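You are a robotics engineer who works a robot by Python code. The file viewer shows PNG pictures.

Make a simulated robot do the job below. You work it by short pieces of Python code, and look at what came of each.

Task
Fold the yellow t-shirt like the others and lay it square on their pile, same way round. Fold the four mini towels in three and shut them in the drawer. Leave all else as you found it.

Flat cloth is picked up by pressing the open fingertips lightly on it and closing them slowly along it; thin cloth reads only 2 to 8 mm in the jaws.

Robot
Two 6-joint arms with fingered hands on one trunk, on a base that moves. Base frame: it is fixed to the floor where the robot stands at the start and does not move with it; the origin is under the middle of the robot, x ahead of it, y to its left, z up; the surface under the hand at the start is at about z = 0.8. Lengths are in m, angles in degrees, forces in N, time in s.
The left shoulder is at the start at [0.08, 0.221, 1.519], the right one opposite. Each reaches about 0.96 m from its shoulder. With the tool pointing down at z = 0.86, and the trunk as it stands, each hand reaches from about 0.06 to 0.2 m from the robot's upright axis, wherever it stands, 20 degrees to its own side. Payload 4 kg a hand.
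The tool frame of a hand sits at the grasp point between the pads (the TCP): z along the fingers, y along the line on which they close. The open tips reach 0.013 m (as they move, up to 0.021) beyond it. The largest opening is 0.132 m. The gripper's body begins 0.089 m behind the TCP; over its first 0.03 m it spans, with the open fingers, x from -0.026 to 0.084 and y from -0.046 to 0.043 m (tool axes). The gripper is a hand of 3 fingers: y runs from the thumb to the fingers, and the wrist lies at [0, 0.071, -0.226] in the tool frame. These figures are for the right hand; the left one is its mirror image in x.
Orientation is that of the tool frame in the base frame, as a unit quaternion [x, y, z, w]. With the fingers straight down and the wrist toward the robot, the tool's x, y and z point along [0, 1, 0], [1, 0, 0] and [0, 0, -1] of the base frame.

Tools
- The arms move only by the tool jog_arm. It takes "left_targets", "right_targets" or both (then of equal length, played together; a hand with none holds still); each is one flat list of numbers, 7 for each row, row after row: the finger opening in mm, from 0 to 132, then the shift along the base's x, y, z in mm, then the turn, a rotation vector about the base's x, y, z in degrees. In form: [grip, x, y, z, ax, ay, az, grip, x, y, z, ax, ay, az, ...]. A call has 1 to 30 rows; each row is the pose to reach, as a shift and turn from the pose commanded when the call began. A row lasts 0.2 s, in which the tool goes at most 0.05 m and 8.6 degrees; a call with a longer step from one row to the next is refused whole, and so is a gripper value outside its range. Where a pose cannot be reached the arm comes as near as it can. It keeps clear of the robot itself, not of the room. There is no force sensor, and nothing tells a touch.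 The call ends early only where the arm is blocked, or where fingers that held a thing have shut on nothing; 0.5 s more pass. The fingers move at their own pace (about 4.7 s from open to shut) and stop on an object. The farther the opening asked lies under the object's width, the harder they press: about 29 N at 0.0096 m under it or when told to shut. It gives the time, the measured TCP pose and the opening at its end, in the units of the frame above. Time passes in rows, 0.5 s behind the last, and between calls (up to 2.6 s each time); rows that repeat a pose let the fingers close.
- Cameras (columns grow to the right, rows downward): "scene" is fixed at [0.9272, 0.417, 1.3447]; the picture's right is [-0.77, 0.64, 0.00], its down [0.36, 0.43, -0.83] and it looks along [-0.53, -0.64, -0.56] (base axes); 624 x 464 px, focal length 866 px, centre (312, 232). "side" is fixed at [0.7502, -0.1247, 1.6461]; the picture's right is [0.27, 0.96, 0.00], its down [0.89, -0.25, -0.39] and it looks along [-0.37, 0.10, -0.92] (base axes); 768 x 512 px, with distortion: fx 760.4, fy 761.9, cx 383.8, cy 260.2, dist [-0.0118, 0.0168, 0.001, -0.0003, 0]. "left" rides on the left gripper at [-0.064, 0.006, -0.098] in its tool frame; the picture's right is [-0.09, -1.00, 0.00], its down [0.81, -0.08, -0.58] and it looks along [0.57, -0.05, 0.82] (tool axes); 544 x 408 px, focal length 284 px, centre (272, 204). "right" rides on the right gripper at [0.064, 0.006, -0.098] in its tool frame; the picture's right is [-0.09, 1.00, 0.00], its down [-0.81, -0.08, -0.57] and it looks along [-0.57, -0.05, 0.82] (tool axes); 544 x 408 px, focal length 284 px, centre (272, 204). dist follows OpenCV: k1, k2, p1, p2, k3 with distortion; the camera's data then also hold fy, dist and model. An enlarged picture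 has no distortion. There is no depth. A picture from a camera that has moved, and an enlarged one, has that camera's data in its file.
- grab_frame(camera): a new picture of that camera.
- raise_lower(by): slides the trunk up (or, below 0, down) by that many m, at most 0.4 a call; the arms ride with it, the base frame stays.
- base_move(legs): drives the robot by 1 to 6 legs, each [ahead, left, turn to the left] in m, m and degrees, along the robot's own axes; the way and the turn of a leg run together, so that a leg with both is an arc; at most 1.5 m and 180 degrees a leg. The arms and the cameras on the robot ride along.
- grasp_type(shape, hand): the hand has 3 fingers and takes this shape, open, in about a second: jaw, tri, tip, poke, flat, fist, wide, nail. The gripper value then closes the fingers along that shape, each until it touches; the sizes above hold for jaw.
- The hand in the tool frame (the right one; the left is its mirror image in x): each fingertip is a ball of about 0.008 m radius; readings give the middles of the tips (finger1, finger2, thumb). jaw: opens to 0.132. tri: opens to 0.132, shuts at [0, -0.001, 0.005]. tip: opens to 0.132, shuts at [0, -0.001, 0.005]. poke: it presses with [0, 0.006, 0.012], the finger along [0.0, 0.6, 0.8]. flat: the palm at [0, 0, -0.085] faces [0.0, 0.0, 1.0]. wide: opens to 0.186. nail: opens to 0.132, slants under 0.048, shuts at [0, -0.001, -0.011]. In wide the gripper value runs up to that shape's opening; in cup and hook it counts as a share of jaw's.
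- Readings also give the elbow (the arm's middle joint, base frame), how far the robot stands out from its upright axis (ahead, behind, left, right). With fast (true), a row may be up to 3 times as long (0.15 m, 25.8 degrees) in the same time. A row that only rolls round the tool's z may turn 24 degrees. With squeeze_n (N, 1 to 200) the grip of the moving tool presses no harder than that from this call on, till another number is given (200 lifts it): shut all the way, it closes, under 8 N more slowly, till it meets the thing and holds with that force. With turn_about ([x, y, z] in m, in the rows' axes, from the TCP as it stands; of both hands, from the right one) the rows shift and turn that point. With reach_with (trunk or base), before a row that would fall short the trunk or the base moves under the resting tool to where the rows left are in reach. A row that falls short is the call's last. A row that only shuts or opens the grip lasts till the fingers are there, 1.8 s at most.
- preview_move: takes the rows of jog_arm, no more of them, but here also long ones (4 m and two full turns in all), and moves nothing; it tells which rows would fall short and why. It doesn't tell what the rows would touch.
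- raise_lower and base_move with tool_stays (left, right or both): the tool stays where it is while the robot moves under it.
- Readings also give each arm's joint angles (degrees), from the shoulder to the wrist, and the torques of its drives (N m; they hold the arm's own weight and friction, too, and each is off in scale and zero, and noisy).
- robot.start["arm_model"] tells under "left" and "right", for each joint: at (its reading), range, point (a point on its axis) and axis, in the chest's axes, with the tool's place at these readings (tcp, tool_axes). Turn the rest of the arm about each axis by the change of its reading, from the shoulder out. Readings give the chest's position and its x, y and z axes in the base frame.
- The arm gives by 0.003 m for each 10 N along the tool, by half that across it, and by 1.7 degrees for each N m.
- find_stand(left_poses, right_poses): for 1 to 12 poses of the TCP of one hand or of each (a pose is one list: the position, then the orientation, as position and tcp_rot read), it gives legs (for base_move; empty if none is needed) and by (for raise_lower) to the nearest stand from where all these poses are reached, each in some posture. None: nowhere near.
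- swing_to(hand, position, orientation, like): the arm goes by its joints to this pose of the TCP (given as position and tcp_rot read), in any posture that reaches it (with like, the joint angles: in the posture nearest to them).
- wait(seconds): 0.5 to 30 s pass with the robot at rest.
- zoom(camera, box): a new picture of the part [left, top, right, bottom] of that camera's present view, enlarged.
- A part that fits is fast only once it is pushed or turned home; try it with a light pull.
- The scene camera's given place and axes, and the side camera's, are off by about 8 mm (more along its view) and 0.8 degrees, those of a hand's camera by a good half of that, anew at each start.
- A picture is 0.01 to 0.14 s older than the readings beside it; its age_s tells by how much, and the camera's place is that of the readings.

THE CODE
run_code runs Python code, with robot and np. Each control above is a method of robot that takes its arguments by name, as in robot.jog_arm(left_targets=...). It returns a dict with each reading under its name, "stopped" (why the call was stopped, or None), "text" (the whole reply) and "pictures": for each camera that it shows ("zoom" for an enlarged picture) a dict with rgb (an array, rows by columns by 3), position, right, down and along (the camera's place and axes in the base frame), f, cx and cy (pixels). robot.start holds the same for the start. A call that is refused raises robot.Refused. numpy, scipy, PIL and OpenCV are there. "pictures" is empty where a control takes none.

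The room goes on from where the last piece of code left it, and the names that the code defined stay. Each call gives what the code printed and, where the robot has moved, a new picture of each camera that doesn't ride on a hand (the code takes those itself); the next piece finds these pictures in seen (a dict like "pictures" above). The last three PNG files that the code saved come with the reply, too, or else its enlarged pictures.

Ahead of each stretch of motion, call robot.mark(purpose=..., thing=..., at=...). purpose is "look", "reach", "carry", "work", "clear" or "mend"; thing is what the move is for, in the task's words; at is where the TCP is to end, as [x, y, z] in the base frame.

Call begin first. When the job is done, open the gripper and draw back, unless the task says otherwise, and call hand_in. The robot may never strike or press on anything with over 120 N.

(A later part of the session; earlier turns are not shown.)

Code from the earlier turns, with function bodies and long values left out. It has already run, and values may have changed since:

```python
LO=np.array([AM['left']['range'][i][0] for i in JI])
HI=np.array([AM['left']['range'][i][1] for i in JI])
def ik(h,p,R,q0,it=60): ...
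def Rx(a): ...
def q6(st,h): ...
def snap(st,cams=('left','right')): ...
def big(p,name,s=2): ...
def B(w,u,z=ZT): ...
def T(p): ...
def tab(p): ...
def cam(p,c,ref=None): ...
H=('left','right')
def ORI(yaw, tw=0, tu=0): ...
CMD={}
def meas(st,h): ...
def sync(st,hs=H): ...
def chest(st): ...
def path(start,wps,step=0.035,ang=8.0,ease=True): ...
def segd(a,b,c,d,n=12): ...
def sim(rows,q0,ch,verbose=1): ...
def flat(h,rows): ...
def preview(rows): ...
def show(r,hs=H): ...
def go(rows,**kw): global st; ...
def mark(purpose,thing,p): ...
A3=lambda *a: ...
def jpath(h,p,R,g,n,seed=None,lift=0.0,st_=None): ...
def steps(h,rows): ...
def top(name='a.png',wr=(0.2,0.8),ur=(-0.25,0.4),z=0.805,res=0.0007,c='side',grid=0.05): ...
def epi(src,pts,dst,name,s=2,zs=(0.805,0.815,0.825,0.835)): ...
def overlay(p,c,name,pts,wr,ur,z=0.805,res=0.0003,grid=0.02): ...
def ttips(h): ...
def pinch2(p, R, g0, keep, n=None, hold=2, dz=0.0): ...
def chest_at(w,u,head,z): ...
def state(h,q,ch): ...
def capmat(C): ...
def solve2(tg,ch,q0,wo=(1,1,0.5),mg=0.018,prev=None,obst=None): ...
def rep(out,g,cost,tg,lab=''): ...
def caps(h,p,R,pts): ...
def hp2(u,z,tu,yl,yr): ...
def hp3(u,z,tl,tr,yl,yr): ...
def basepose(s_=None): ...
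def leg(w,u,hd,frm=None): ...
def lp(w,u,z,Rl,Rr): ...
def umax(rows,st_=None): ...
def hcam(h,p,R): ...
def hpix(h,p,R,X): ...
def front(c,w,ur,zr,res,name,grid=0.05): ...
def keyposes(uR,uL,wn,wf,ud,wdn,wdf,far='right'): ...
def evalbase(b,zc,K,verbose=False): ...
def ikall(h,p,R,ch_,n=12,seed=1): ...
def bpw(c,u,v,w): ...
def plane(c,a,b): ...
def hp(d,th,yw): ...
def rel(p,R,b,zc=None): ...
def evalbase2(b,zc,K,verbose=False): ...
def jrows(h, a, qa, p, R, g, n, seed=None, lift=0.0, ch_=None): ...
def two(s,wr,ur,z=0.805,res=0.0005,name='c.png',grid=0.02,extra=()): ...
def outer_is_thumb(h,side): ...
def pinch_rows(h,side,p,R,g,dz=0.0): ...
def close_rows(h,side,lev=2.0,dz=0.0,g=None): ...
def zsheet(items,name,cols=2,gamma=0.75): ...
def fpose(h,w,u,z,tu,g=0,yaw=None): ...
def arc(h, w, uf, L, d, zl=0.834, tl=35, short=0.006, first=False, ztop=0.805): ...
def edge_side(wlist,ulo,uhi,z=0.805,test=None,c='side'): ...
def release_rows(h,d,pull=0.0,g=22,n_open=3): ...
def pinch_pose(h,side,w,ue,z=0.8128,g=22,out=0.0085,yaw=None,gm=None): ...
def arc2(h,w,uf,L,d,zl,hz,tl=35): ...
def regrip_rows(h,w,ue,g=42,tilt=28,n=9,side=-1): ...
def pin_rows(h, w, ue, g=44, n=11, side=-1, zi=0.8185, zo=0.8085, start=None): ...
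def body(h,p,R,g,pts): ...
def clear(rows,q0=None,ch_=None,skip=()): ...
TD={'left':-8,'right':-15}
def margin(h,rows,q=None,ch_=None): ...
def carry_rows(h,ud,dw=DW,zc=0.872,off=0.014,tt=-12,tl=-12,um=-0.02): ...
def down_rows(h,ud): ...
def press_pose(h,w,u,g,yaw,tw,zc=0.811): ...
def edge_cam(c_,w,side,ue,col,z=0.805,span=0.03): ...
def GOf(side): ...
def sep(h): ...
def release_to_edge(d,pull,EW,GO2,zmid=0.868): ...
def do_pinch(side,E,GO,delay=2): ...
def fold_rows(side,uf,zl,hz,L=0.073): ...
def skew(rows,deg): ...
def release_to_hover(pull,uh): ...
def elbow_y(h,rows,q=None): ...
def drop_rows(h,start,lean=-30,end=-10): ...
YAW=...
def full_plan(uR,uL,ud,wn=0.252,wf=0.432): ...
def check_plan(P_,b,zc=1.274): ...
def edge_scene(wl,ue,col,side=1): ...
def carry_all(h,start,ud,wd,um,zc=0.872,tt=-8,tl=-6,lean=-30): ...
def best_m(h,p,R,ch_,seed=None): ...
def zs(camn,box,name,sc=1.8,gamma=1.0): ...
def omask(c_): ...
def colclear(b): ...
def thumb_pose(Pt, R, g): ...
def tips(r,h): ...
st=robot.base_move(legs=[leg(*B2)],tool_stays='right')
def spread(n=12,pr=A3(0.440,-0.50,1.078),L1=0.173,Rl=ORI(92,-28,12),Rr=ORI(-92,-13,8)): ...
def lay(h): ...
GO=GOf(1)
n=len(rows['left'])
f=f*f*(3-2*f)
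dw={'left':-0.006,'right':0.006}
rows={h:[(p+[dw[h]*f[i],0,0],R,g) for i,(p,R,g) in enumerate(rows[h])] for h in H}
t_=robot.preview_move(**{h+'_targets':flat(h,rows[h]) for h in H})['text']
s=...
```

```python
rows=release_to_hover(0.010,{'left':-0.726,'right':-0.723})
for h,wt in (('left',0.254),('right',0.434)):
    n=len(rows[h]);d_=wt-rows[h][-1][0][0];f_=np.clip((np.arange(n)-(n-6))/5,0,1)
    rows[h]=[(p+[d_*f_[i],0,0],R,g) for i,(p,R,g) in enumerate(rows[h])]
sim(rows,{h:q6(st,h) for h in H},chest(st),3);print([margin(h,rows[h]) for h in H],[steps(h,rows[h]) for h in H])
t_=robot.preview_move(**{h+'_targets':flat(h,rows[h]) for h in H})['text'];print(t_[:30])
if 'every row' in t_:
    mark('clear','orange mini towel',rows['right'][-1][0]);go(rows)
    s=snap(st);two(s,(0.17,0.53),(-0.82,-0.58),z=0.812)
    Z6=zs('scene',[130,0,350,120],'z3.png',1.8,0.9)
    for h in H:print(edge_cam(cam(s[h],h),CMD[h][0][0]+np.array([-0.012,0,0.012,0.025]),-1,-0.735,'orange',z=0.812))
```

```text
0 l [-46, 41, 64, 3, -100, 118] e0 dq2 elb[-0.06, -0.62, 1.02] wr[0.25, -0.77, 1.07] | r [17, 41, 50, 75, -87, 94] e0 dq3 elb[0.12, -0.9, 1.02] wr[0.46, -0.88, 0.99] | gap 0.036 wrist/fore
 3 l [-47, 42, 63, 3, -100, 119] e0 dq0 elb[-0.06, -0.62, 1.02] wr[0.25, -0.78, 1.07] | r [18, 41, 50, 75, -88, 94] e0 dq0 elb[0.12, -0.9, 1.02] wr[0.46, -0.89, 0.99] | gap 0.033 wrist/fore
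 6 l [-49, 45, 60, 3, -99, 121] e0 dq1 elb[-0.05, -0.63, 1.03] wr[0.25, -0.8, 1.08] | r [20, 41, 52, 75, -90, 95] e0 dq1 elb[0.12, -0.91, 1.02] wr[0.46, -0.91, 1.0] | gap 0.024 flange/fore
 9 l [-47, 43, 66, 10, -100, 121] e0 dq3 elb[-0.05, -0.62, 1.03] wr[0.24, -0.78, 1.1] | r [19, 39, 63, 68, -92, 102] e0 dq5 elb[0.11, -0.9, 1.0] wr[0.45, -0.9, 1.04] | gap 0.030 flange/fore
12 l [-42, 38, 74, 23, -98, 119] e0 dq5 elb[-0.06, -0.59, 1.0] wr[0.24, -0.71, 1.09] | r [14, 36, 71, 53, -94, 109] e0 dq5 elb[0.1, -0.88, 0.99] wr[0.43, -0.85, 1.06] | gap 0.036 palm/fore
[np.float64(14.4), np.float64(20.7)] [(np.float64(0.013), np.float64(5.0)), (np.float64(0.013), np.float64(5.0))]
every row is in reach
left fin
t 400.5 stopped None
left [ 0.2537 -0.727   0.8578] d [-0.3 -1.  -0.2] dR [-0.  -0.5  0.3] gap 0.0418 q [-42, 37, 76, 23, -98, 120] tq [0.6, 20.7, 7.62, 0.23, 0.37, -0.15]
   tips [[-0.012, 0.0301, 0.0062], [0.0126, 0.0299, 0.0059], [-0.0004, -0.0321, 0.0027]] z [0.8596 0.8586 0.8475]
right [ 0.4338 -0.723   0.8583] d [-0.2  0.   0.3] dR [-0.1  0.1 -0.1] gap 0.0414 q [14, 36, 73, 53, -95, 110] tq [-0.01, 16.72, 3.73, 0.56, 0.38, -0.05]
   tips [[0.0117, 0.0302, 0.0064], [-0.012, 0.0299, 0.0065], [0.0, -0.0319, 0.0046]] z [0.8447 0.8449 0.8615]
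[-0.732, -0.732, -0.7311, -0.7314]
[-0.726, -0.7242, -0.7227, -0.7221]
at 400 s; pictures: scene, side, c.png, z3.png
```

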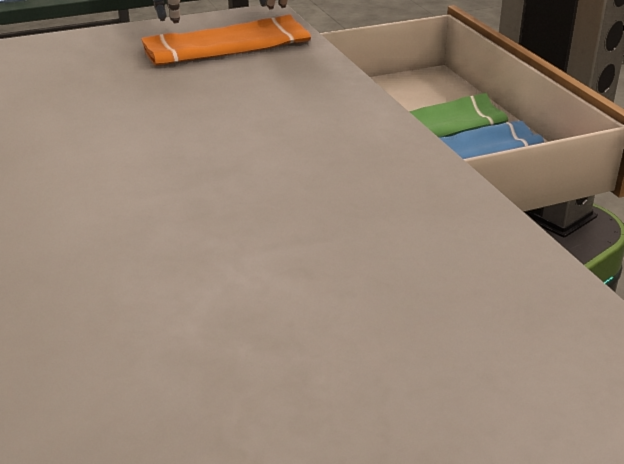

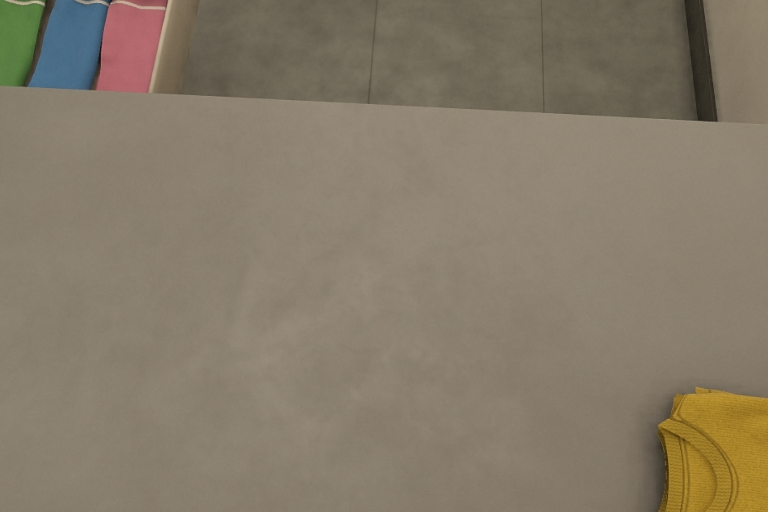

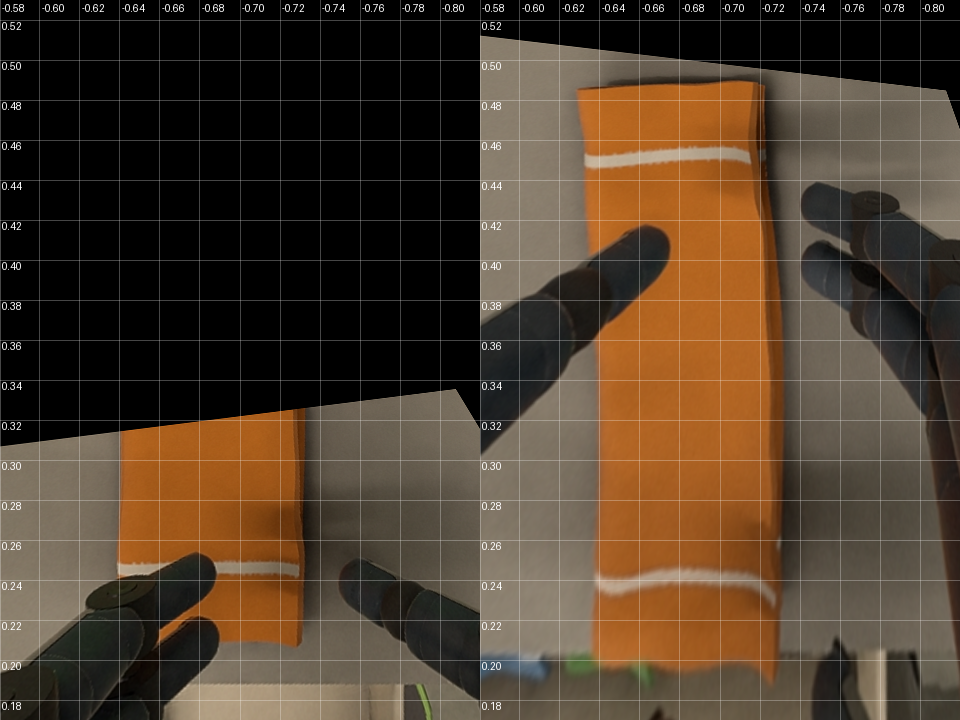

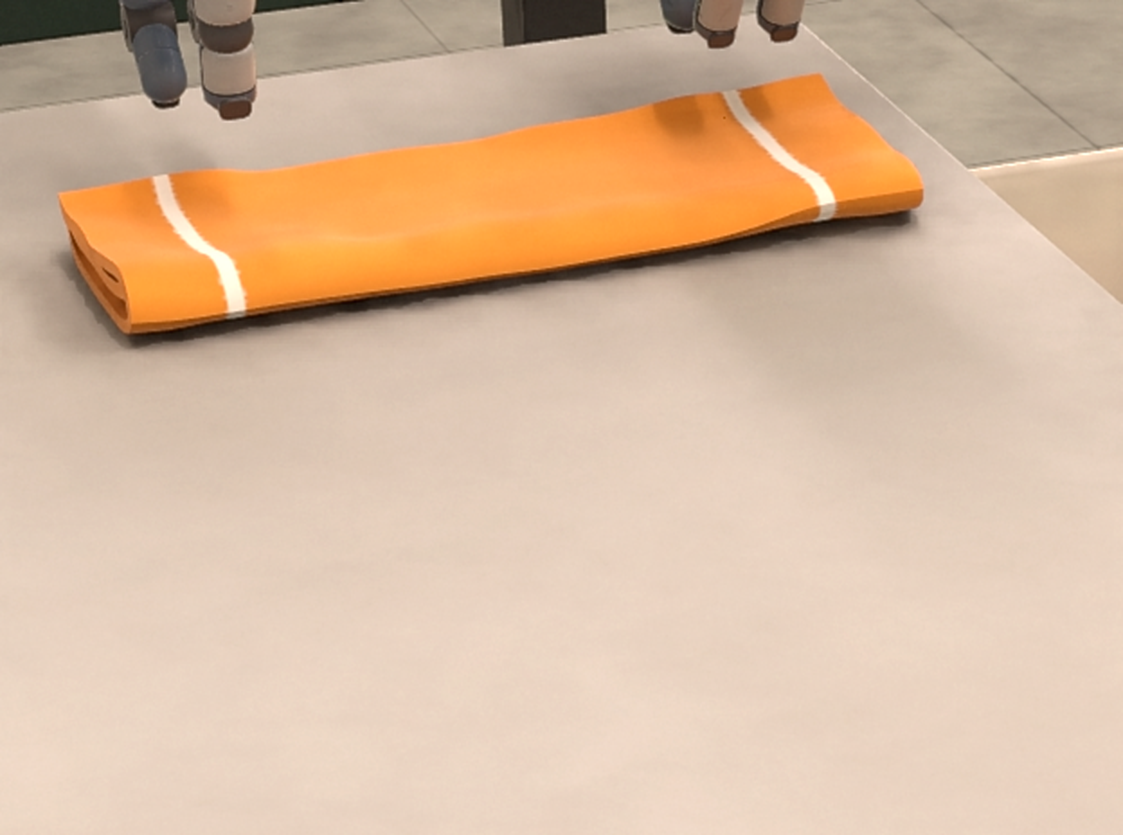

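```python
sync(st)
PIN={'left':pin_rows('left',0.254,-0.732),'right':pin_rows('right',0.434,-0.7255)}
UD=-0.649
CR={'left':carry_all('left',PIN['left'][-1],UD,-0.073,-0.655),'right':carry_all('right',PIN['right'][-1],UD,0.107,-0.655,lean=-26)}
DRP={'left':drop_rows('left',CR['left'][-1]),'right':drop_rows('right',CR['right'][-1],-26,-8)}
print([margin(h,PIN[h]+CR[h]+DRP[h]) for h in H],[min(np.abs(elbow_y(h,CR[h]+DRP[h])[8:])) for h in H]);clear({h:CR[h]+DRP[h] for h in H})
print(elbow_y('left',CR['left']+DRP['left']))
sim({h:CR[h]+DRP[h] for h in H},{h:q6(st,h) for h in H},chest(st),3)
rows={h:PIN[h][3::6]+CR[h][1::2]+[CR[h][-1]]+DRP[h][::2] for h in H}
t_=robot.preview_move(**{h+'_targets':flat(h,rows[h]) for h in H})['text'];print(t_)
```

```text
[np.float64(5.3), np.float64(12.0)] [np.float64(0.15), np.float64(0.218)]
left {'table': (0.012, 'tha', 0), 'front': (0.018, 'box', 28), 'fwall': (0.017, 'box', 28), 'rwall': (0.01, 'thb', 38), 'floor': (0.007, 'tha', 29)}
right {'table': (0.012, 'f2a', 0), 'rwall': (0.01, 'f1b', 38), 'floor': (0.005, 'f2a', 29)}
[np.float64(0.058), np.float64(0.062), np.float64(0.066), np.float64(0.079), np.float64(0.096), np.float64(0.115), np.float64(0.124), np.float64(0.136), np.float64(0.15), np.float64(0.165), np.float64(0.182), np.float64(0.198), np.float64(0.214), np.float64(0.23), np.float64(0.25), np.float64(0.269), np.float64(0.28), np.float64(0.286), np.float64(0.292), np.float64(0.294), np.float64(0.296), np.float64(0.297), np.float64(0.296), np.float64(0.295), np.float64(0.292), np.float64(0.287), np.float64(0.284), np.float64(0.279), np.float64(0.274), np.float64(0.275), np.float64(0.275), np.float64(0.276), np.float64(0.276), np.float64(0.276), np.float64(0.277), np.float64(0.278), np.float64(0.281), np.float64(0.282), np.float64(0.284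), np.float64(0.278), np.float64(0.268), np.float64(0.254)]
 0 l [-41, 36, 73, 17, -97, 116] e0 dq6 elb[-0.07, -0.58, 0.99] wr[0.24, -0.7, 1.06] | r [12, 35, 65, 59, -87, 104] e0 dq8 elb[0.09, -0.88, 0.99] wr[0.43, -0.83, 1.01] | gap 0.045 flange/fore
 3 l [-38, 32, 84, 23, -100, 115] e0 dq6 elb[-0.09, -0.57, 0.98] wr[0.22, -0.67, 1.09] | r [9, 33, 76, 53, -88, 109] e0 dq6 elb[0.08, -0.87, 0.98] wr[0.41, -0.81, 1.05] | gap 0.047 cam/box
 6 l [-36, 20, 105, 31, -103, 118] e0 dq5 elb[-0.15, -0.54, 0.94] wr[0.14, -0.62, 1.1] | r [5, 22, 97, 46, -90, 116] e0 dq6 elb[0.01, -0.86, 0.94] wr[0.32, -0.78, 1.07] | gap 0.042 cam/box
 9 l [-39, 8, 122, 30, -107, 123] e0 dq6 elb[-0.22, -0.52, 0.91] wr[0.05, -0.62, 1.1] | r [0, 8, 116, 43, -89, 121] e0 dq6 elb[-0.07, -0.88, 0.91] wr[0.22, -0.78, 1.07] | gap 0.037 cam/box
12 l [-43, -4, 136, 29, -107, 127] e0 dq4 elb[-0.29, -0.5, 0.9] wr[-0.04, -0.61, 1.1] | r [-7, -5, 130, 38, -85, 124] e0 dq4 elb[-0.15, -0.91, 0.9] wr[0.12, -0.77, 1.07] | gap 0.032 cam/box
15 l [-48, -16, 141, 25, -101, 128] e0 dq4 elb[-0.36, -0.46, 0.9] wr[-0.1, -0.6, 1.07] | r [-14, -15, 134, 35, -76, 126] e0 dq4 elb[-0.2, -0.94, 0.9] wr[0.06, -0.76, 1.04] | gap 0.032 cam/box
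18 l [-53, -19, 135, 15, -95, 126] e0 dq5 elb[-0.38, -0.44, 0.91] wr[-0.11, -0.62, 1.02] | r [-16, -18, 126, 39, -63, 119] e0 dq5 elb[-0.22, -0.96, 0.91] wr[0.05, -0.76, 0.97] | gap 0.029 cam/box
21 l [-58, -19, 126, 8, -90, 128] e0 dq2 elb[-0.38, -0.44, 0.91] wr[-0.11, -0.65, 0.97] | r [-15, -20, 117, 48, -54, 107] e0 dq4 elb[-0.23, -0.96, 0.91] wr[0.05, -0.76, 0.91] | gap 0.028 cam/box
24 l [-61, -18, 119, 4, -86, 131] e0 dq2 elb[-0.37, -0.44, 0.91] wr[-0.11, -0.67, 0.94] | r [-12, -21, 111, 58, -52, 97] e0 dq4 elb[-0.24, -0.96, 0.91] wr[0.05, -0.78, 0.88] | gap 0.028 cam/box
27 l [-65, -16, 114, 2, -85, 134] e0 dq2 elb[-0.35, -0.45, 0.9] wr[-0.11, -0.69, 0.92] | r [-7, -22, 108, 64, -54, 88] e0 dq2 elb[-0.25, -0.96, 0.91] wr[0.05, -0.8, 0.85] | gap 0.028 cam/box
30 l [-66, -15, 113, 3, -84, 135] e0 dq1 elb[-0.35, -0.45, 0.9] wr[-0.11, -0.7, 0.91] | r [-5, -23, 109, 63, -56, 88] e0 dq2 elb[-0.26, -0.95, 0.91] wr[0.05, -0.81, 0.85] | gap 0.028 cam/box
33 l [-66, -15, 114, 6, -81, 135] e0 dq2 elb[-0.35, -0.45, 0.9] wr[-0.11, -0.7, 0.92] | r [-4, -24, 112, 56, -58, 92] e0 dq3 elb[-0.26, -0.96, 0.92] wr[0.05, -0.82, 0.87] | gap 0.028 cam/box
36 l [-64, -16, 119, 12, -80, 134] e0 dq2 elb[-0.35, -0.45, 0.9] wr[-0.11, -0.69, 0.94] | r [-5, -24, 119, 46, -62, 101] e0 dq4 elb[-0.26, -0.96, 0.92] wr[0.05, -0.81, 0.91] | gap 0.028 cam/box
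39 l [-62, -16, 128, 17, -85, 133] e0 dq4 elb[-0.35, -0.45, 0.9] wr[-0.11, -0.67, 1.0] | r [-8, -23, 128, 37, -71, 113] e0 dq3 elb[-0.25, -0.96, 0.91] wr[0.05, -0.8, 0.97] | gap 0.028 cam/box
41 l [-60, -11, 134, 17, -95, 135] e0 dq6 elb[-0.33, -0.47, 0.9] wr[-0.1, -0.67, 1.05] | r [-7, -19, 135, 35, -79, 119] e0 dq5 elb[-0.23, -0.95, 0.91] wr[0.06, -0.8, 1.02] | gap 0.028 cam/box
every row is in reach
left fingertips at the last pose, as now bent (base frame): [[-0.264, -0.616, 0.819], [-0.287, -0.608, 0.815], [-0.293, -0.67, 0.809]]
right fingertips at the last pose, as now bent (base frame): [[-0.112, -0.731, 0.811], [-0.134, -0.723, 0.805], [-0.103, -0.67, 0.818]]
at 400 s; pictures: scene, side
```

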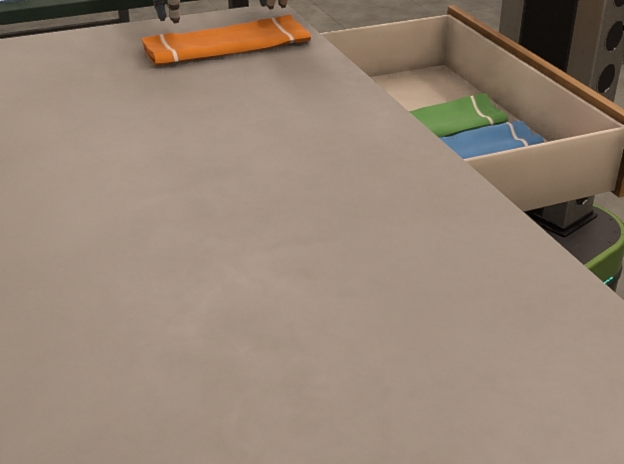

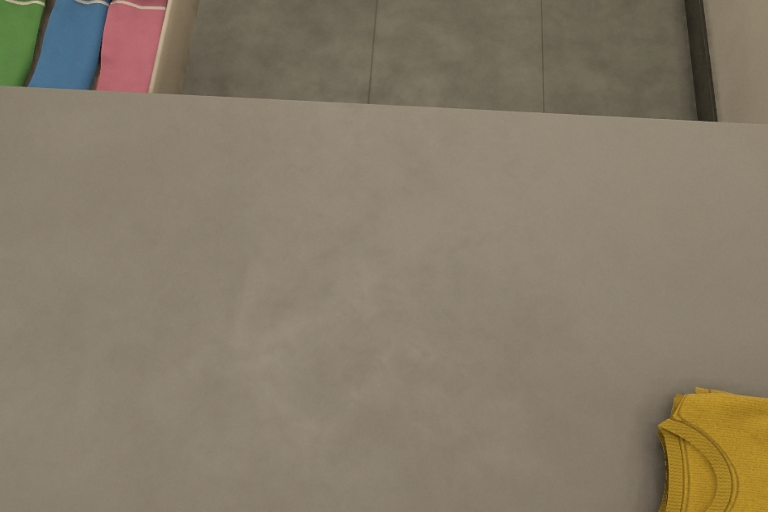

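```python
mark('reach','orange mini towel',PIN['right'][-1][0]);go(PIN);print([sep(h) for h in H])
if all(sep(h)>0.017 for h in H):
    mark('carry','orange mini towel',CR['right'][-1][0]);go({h:CR[h][:17] for h in H});print([sep(h) for h in H])
s=snap(st);big(s['right'],'r.png',1.5);big(s['left'],'l.png',1.5)
Z6=zs('scene',[330,0,550,160],'z3.png',1.6,0.9)
```

```text
t 404.7 stopped None
left [ 0.2542 -0.6931  0.8188] d [ 0.2 -0.1  1. ] dR [-0.3  0.5 -0.2] gap 0.014 q [-42, 36, 71, 16, -97, 116] tq [0.65, 18.0, 6.6, 0.18, -0.09, 0.0]
   tips [[-0.0117, 0.0115, 0.0035], [0.0113, 0.0125, 0.0041], [-0.0007, -0.0071, -0.0016]] z [0.8202 0.8192 0.8177]
right [ 0.4332 -0.6869  0.8183] d [-0.8 -0.4  0.5] dR [-0.3  0.   0. ] gap 0.0144 q [13, 34, 65, 61, -87, 103] tq [0.46, 16.26, 3.97, 0.66, 0.47, -0.12]
   tips [[0.0115, 0.0097, 0.003], [-0.0128, 0.0115, 0.0025], [-0.001, -0.0097, 0.0006]] z [0.8118 0.8119 0.8213]
[np.float64(0.0191), np.float64(0.0203)]
t 408.7 stopped None
left [-0.0733 -0.6374  0.8284] d [-0.3  1.1  0.4] dR [-0.3  0.2 -0.4] gap 0.0126 q [-48, -18, 141, 25, -99, 126] tq [0.58, 2.47, 7.07, 0.62, 0.17, 0.01]
   tips [[-0.0117, 0.0115, 0.0035], [0.0112, 0.0107, 0.0041], [-0.0001, -0.0079, 0.0005]] z [0.8279 0.8244 0.8269]
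right [ 0.1058 -0.6377  0.8291] d [-1.2  0.8  1.1] dR [-0.4 -0.  -0.3] gap 0.0137 q [-16, -16, 133, 34, -72, 126] tq [1.43, 1.95, 4.36, 0.16, 1.26, -0.3]
   tips [[0.0115, 0.0097, 0.003], [-0.0128, 0.0115, 0.0025], [0.0, -0.0084, 0.0007]] z [0.8266 0.821  0.8305]
[np.float64(0.019), np.float64(0.019)]
at 410 s; pictures: scene, side, r.png, l.png, z3.png
```

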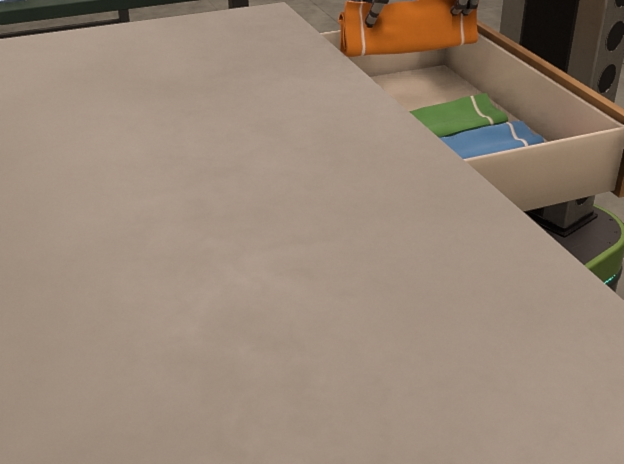

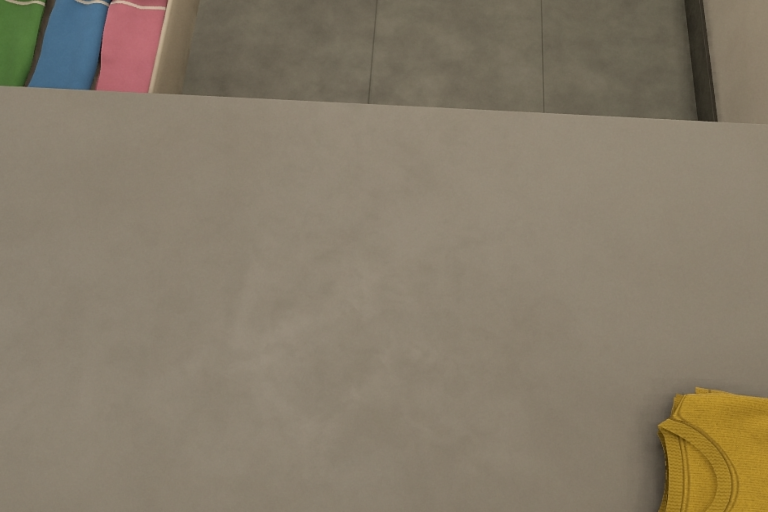

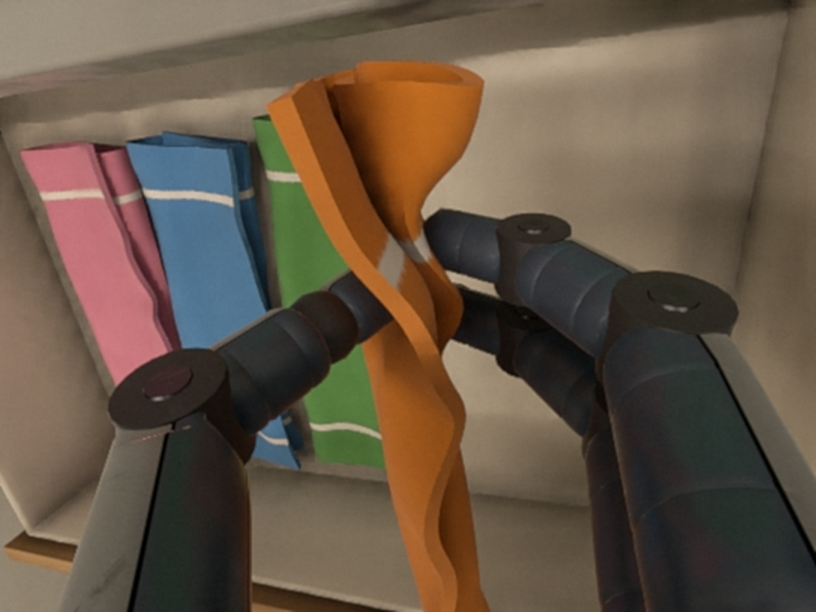

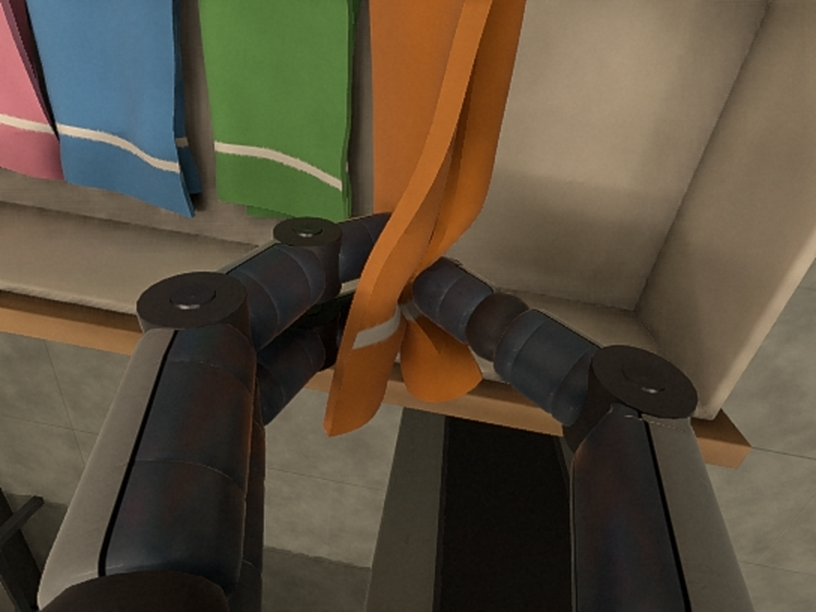

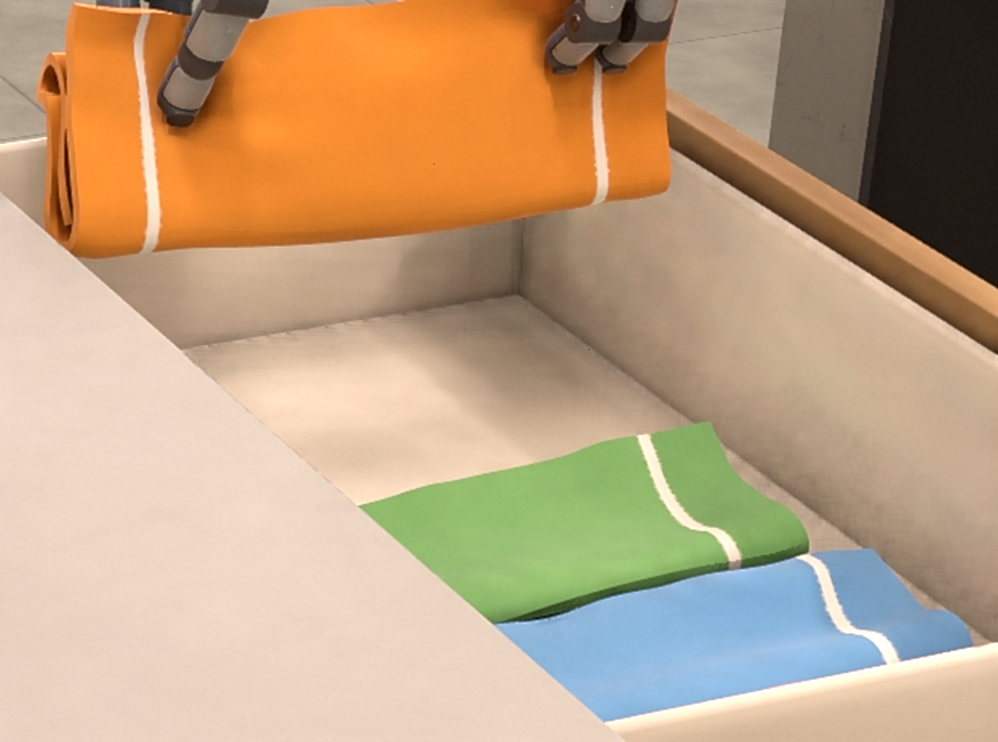

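```python
go({h:CR[h][17:] for h in H});print([sep(h) for h in H])
s=snap(st);big(s['right'],'r.png',1.5);big(s['left'],'l.png',1.5)
two(s,(-0.17,0.2),(-0.76,-0.48),z=0.668)
```

```text
t 413.2 stopped None
left [-0.0736 -0.6483  0.6831] d [-0.6  0.7  0.1] dR [-0.   0.5 -0.3] gap 0.0122 q [-66, -15, 113, 1, -85, 135] tq [0.08, 4.23, 7.38, 0.25, 0.01, 0.09]
   tips [[-0.0117, 0.0115, 0.0035], [0.0112, 0.0107, 0.0041], [0.0, -0.0066, -0.0002]] z [0.6874 0.6833 0.68  ]
right [ 0.1057 -0.6478  0.6835] d [-1.3  1.2  0.5] dR [ 0.1  0.1 -0.2] gap 0.0137 q [-6, -23, 108, 66, -54, 86] tq [1.44, 0.48, 4.56, 0.64, 0.72, -0.29]
   tips [[0.0115, 0.0097, 0.003], [-0.012, 0.0094, 0.0028], [0.0, -0.0084, 0.0007]] z [0.6793 0.6741 0.6866]
[np.float64(0.0177), np.float64(0.018)]
at 413 s; pictures: scene, side, r.png, l.png, c.png
```

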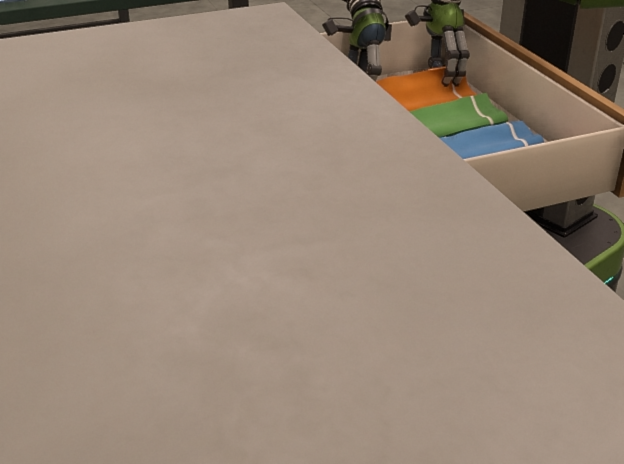

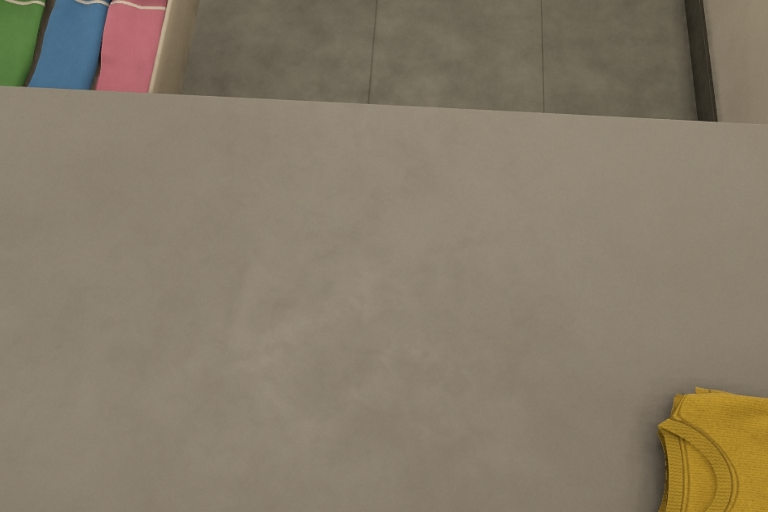

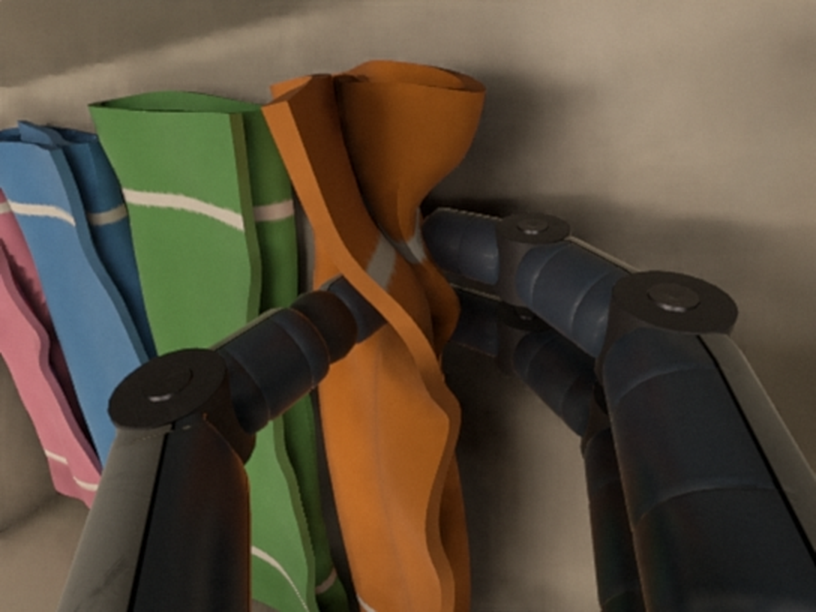

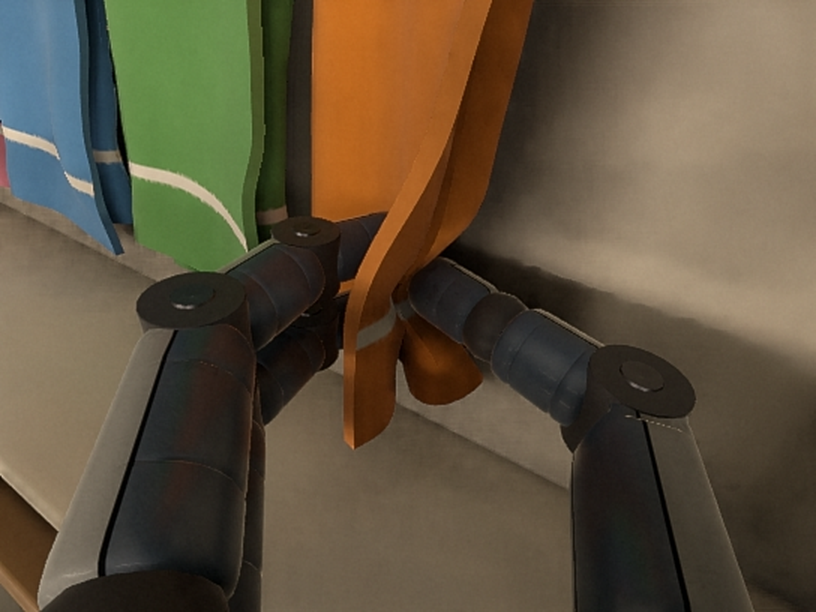

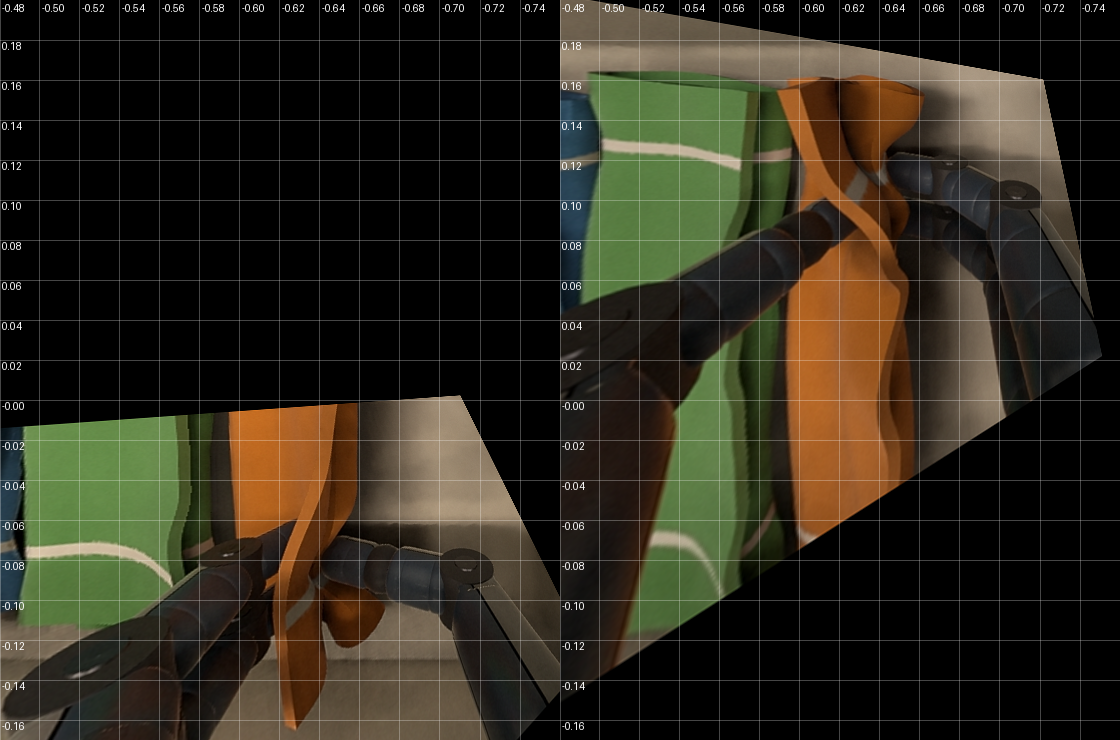

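```python
def drop_rows2(h,start,lean,end):
    p,R,_=start;y1=YAW[h];o=lambda tu:ORI(y1,TD[h],tu)
    r_=[(p+[0,-0.004*i,0.0008*i],o(lean+(end-lean)*0.06*i),32) for i in (1,2,3,4)]
    r_+=path(r_[-1],[(p+[0,-0.040,0.016],o(lean*0.4+end*0.6),33,3),(p+[0,-0.047,0.06],o(end),33,3),(p+[0.01,-0.04,0.14],o(end),33,3)])
    return r_
DRP={'left':drop_rows2('left',CR['left'][-1],-30,-8),'right':drop_rows2('right',CR['right'][-1],-26,-6)}
clear(DRP);print([margin(h,DRP[h]) for h in H])
t_=robot.preview_move(**{h+'_targets':flat(h,DRP[h]) for h in H})['text'];print(t_[:30])
if 'every row' in t_:
    mark('clear','orange mini towel',DRP['right'][-1][0]);go(DRP)
    s=snap(st);two(s,(-0.17,0.2),(-0.76,-0.46),z=0.668);big(s['right'],'r.png',2);big(s['left'],'l.png',2)
```

```text
left {'front': (0.019, 'box', 0), 'fwall': (0.019, 'box', 0), 'rwall': (0.017, 'thb', 8), 'floor': (0.007, 'tha', 0)}
right {'table': (0.013, 'cam', 0), 'rwall': (0.017, 'f1b', 8), 'floor': (0.005, 'f2a', 0)}
[np.float64(11.5), np.float64(12.4)]
every row is in reach
left fin
t 417.1 stopped None
left [-0.063  -0.6885  0.8223] d [ 0.   0.5 -0.7] dR [-0.   0.4 -0.3] gap 0.0335 q [-57, -13, 136, 20, -96, 133] tq [1.15, 4.56, 7.15, 0.33, 0.59, -0.22]
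   tips [[-0.0127, 0.0236, 0.0051], [0.0116, 0.0239, 0.0053], [-0.0002, -0.0248, 0.004]] z [0.8222 0.8187 0.8151]
right [ 0.1166 -0.6884  0.8229] d [-0.4  0.6 -0.1] dR [ 0.2  0.1 -0. ] gap 0.0328 q [-11, -17, 135, 31, -80, 122] tq [1.15, 1.48, 3.68, 0.39, 0.68, -0.13]
   tips [[0.0113, 0.0241, 0.0048], [-0.0123, 0.0251, 0.0054], [-0.0005, -0.0259, 0.0042]] z [0.8184 0.8117 0.8217]
at 417 s; pictures: scene, side, c.png, r.png, l.png
```

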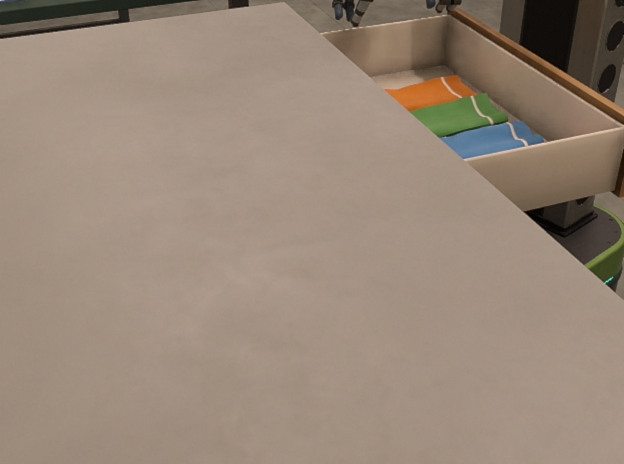

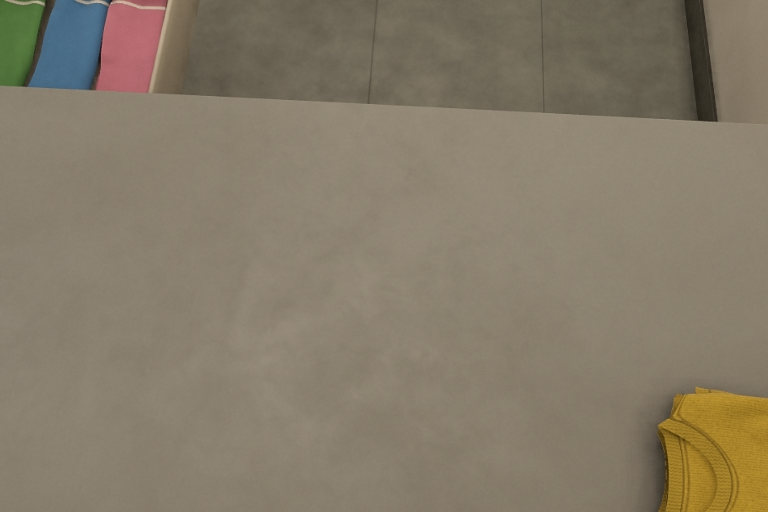

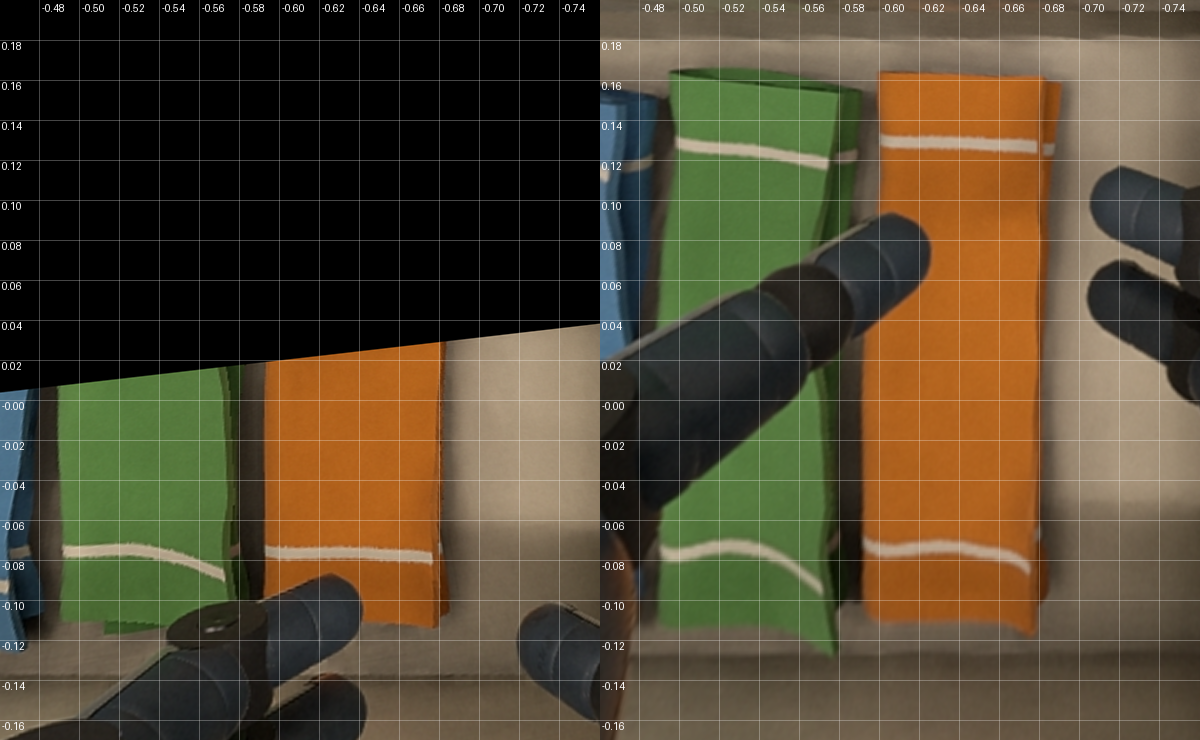

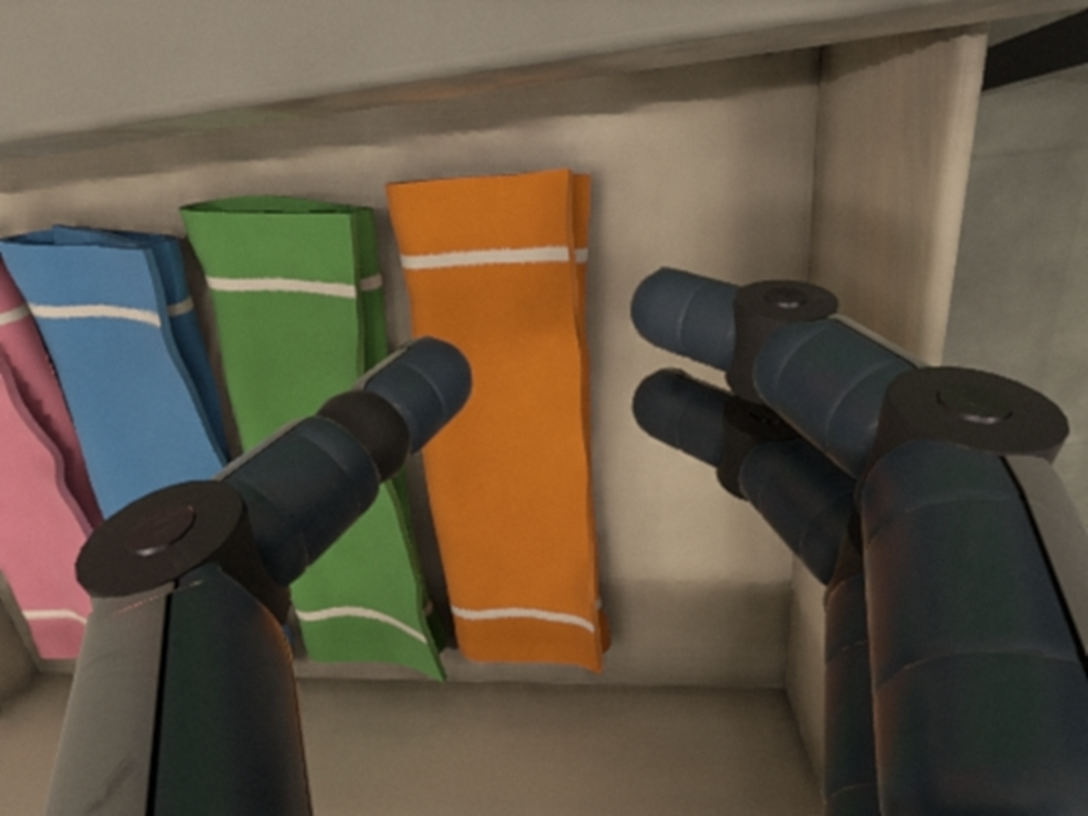

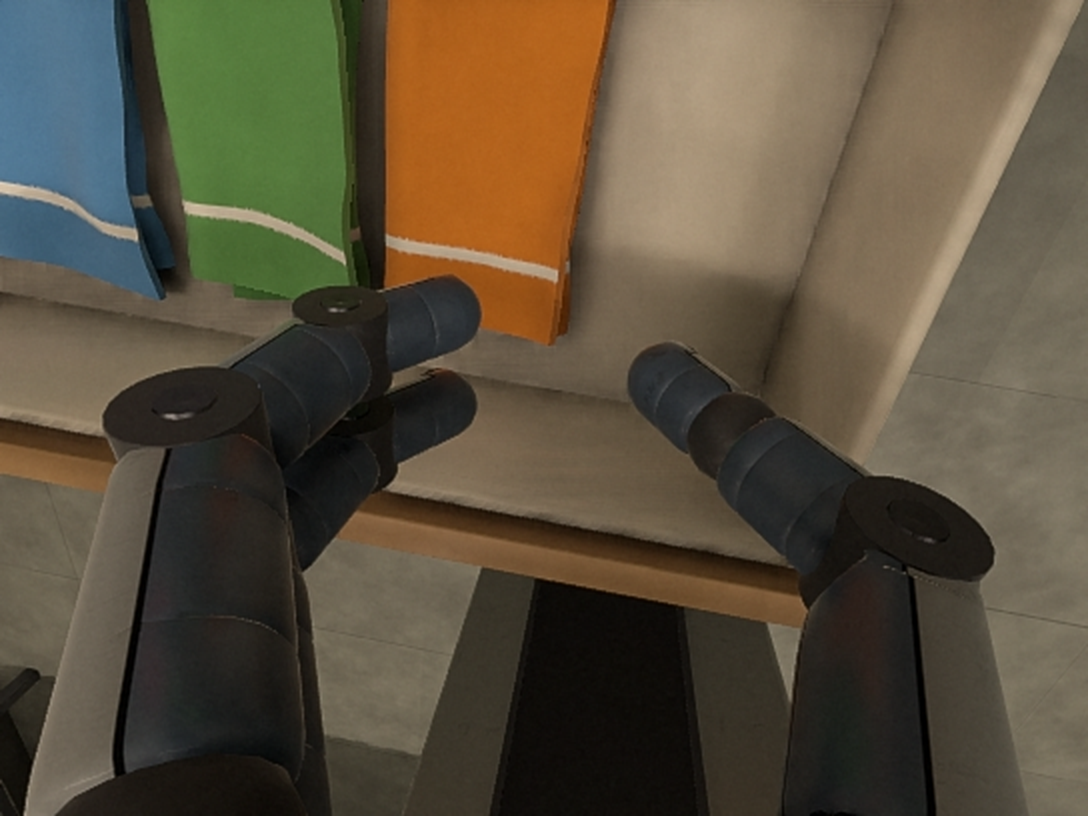

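```python
sync(st);Q={h:q6(st,h) for h in H};c,A=chest(st)
for u in (-0.52,-0.48,-0.44):
  for yaw in (92,110,130):
    for tw,tu in ((-25,0),(-35,0),(-45,0),(-35,10)):
        q,e,pts=ik('left',A.T@(A3(-0.195,u,0.742)-c),A.T@ORI(yaw,tw,tu),Q['left'],200)
        print(u,yaw,tw,tu,q.round().astype(int).tolist(),round(min((HI-q).min(),(q-LO).min())-e*1000),'elbow',pts[2].round(2),'wrist',pts[4].round(2))
```

```text
-0.52 92 -25 0 [51, -56, 137, 36, -113, 17] 2 elbow [-0.11 -0.   -0.24] wrist [ 0.1   0.26 -0.33]
-0.52 92 -35 0 [-85, -66, 134, -34, -15, 172] -38 elbow [ 0.05  0.55 -0.19] wrist [ 0.07  0.25 -0.35]
-0.52 92 -45 0 [-61, -66, 129, 81, -7, 39] -39 elbow [-0.08  0.51 -0.19] wrist [ 0.06  0.26 -0.38]
-0.52 92 -35 10 [88, -48, 135, 18, -115, -19] -164 elbow [ 0.06 -0.03 -0.28] wrist [ 0.08  0.31 -0.33]
-0.52 110 -25 0 [-82, -66, 137, -36, -20, 172] -83 elbow [ 0.03  0.55 -0.19] wrist [ 0.07  0.24 -0.34]
-0.52 110 -35 0 [-66, -66, 132, -30, -3, 172] -35 elbow [-0.06  0.52 -0.19] wrist [ 0.06  0.25 -0.36]
-0.52 110 -45 0 [-51, -66, 126, -41, 14, 170] -36 elbow [-0.13  0.48 -0.19] wrist [ 0.04  0.26 -0.39]
-0.52 110 -35 10 [-86, -66, 128, 57, 17, 99] -60 elbow [ 0.05  0.55 -0.19] wrist [ 0.07  0.26 -0.38]
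-0.52 130 -25 0 [-57, -66, 135, -19, -9, 172] -31 elbow [-0.1   0.5  -0.19] wrist [ 0.06  0.24 -0.35]
-0.52 130 -35 0 [-48, -66, 129, -29, 8, 172] -46 elbow [-0.14  0.47 -0.19] wrist [ 0.05  0.25 -0.37]
-0.52 130 -45 0 [-38, -66, 122, -30, 24, 170] -29 elbow [-0.18  0.42 -0.19] wrist [ 0.03  0.26 -0.41]
-0.52 130 -35 10 [-70, -66, 126, 35, 20, 130] -46 elbow [-0.04  0.53 -0.19] wrist [ 0.06  0.27 -0.39]
-0.48 92 -25 0 [61, -49, 136, 32, -115, 12] -46 elbow [-0.05 -0.   -0.28] wrist [ 0.12  0.3  -0.33]
-0.48 92 -35 0 [86, -48, 135, 22, -115, -19] -110 elbow [ 0.06 -0.03 -0.28] wrist [ 0.08  0.31 -0.34]
-0.48 92 -45 0 [-79, -66, 128, 67, 10, 63] -84 elbow [ 0.01  0.54 -0.19] wrist [ 0.07  0.26 -0.38]
-0.48 92 -35 10 [86, -41, 135, 24, -115, -12] -193 elbow [ 0.06  0.   -0.31] wrist [ 0.08  0.35 -0.32]
-0.48 110 -25 0 [76, -49, 136, 36, -115, 17] -68 elbow [ 0.01 -0.03 -0.27] wrist [ 0.1   0.3  -0.33]
-0.48 110 -35 0 [-85, -66, 131, 85, 18, 68] -87 elbow [ 0.05  0.55 -0.19] wrist [ 0.07  0.25 -0.36]
-0.48 110 -45 0 [-71, -66, 125, 32, 17, 107] -71 elbow [-0.03  0.53 -0.19] wrist [ 0.06  0.27 -0.4 ]
-0.48 110 -35 10 [101, -41, 137, 25, -115, -4] -251 elbow [ 0.12  0.01 -0.31] wrist [ 0.05  0.35 -0.31]
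-0.48 130 -25 0 [-59, -66, 136, -44, -11, 172] -138 elbow [-0.09  0.5  -0.19] wrist [ 0.07  0.24 -0.34]
-0.48 130 -35 0 [-71, -66, 129, 60, 20, 100] -70 elbow [-0.03  0.53 -0.19] wrist [ 0.06  0.26 -0.38]
-0.48 130 -45 0 [-60, -66, 122, 21, 26, 130] -54 elbow [-0.09  0.5  -0.19] wrist [ 0.04  0.28 -0.41]
-0.48 130 -35 10 [107, -41, 135, 36, -115, 16] -247 elbow [ 0.14  0.02 -0.31] wrist [ 0.04  0.34 -0.32]
-0.44 92 -25 0 [65, -41, 135, 32, -115, 11] -86 elbow [-0.02  0.02 -0.31] wrist [ 0.13  0.33 -0.32]
-0.44 92 -35 0 [83, -41, 133, 27, -115, -11] -129 elbow [ 0.05  0.01 -0.31] wrist [ 0.09  0.35 -0.33]
-0.44 92 -45 0 [98, -38, 131, 22, -115, -30] -177 elbow [ 0.1   0.02 -0.32] wrist [ 0.06  0.36 -0.34]
-0.44 92 -35 10 [85, -34, 134, 30, -115, -6] -220 elbow [ 0.06  0.04 -0.33] wrist [ 0.09  0.39 -0.31]
-0.44 110 -25 0 [75, -42, 134, 39, -115, 22] -90 elbow [ 0.02  0.01 -0.3 ] wrist [ 0.11  0.34 -0.33]
-0.44 110 -35 0 [96, -40, 133, 33, -115, 0] -170 elbow [ 0.1   0.01 -0.31] wrist [ 0.06  0.35 -0.33]
-0.44 110 -45 0 [-81, -66, 124, 46, 27, 99] -116 elbow [ 0.03  0.55 -0.19] wrist [ 0.07  0.28 -0.4 ]
-0.44 110 -35 10 [99, -34, 134, 36, -115, 8] -262 elbow [ 0.1   0.04 -0.33] wrist [ 0.05  0.38 -0.31]
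-0.44 130 -25 0 [86, -44, 133, 45, -115, 34] -85 elbow [ 0.06 -0.01 -0.3 ] wrist [ 0.08  0.33 -0.34]
-0.44 130 -35 0 [-93, -66, 128, 80, 40, 90] -99 elbow [ 0.09  0.55 -0.19] wrist [ 0.08  0.27 -0.38]
-0.44 130 -45 0 [-73, -66, 121, 40, 35, 117] -90 elbow [-0.02  0.53 -0.19] wrist [ 0.06  0.29 -0.41]
-0.44 130 -35 10 [107, -35, 130, 47, -115, 29] -248 elbow [ 0.13  0.05 -0.33] wrist [ 0.03  0.38 -0.33]
at 417 s; pictures: none, as the robot has not moved
```

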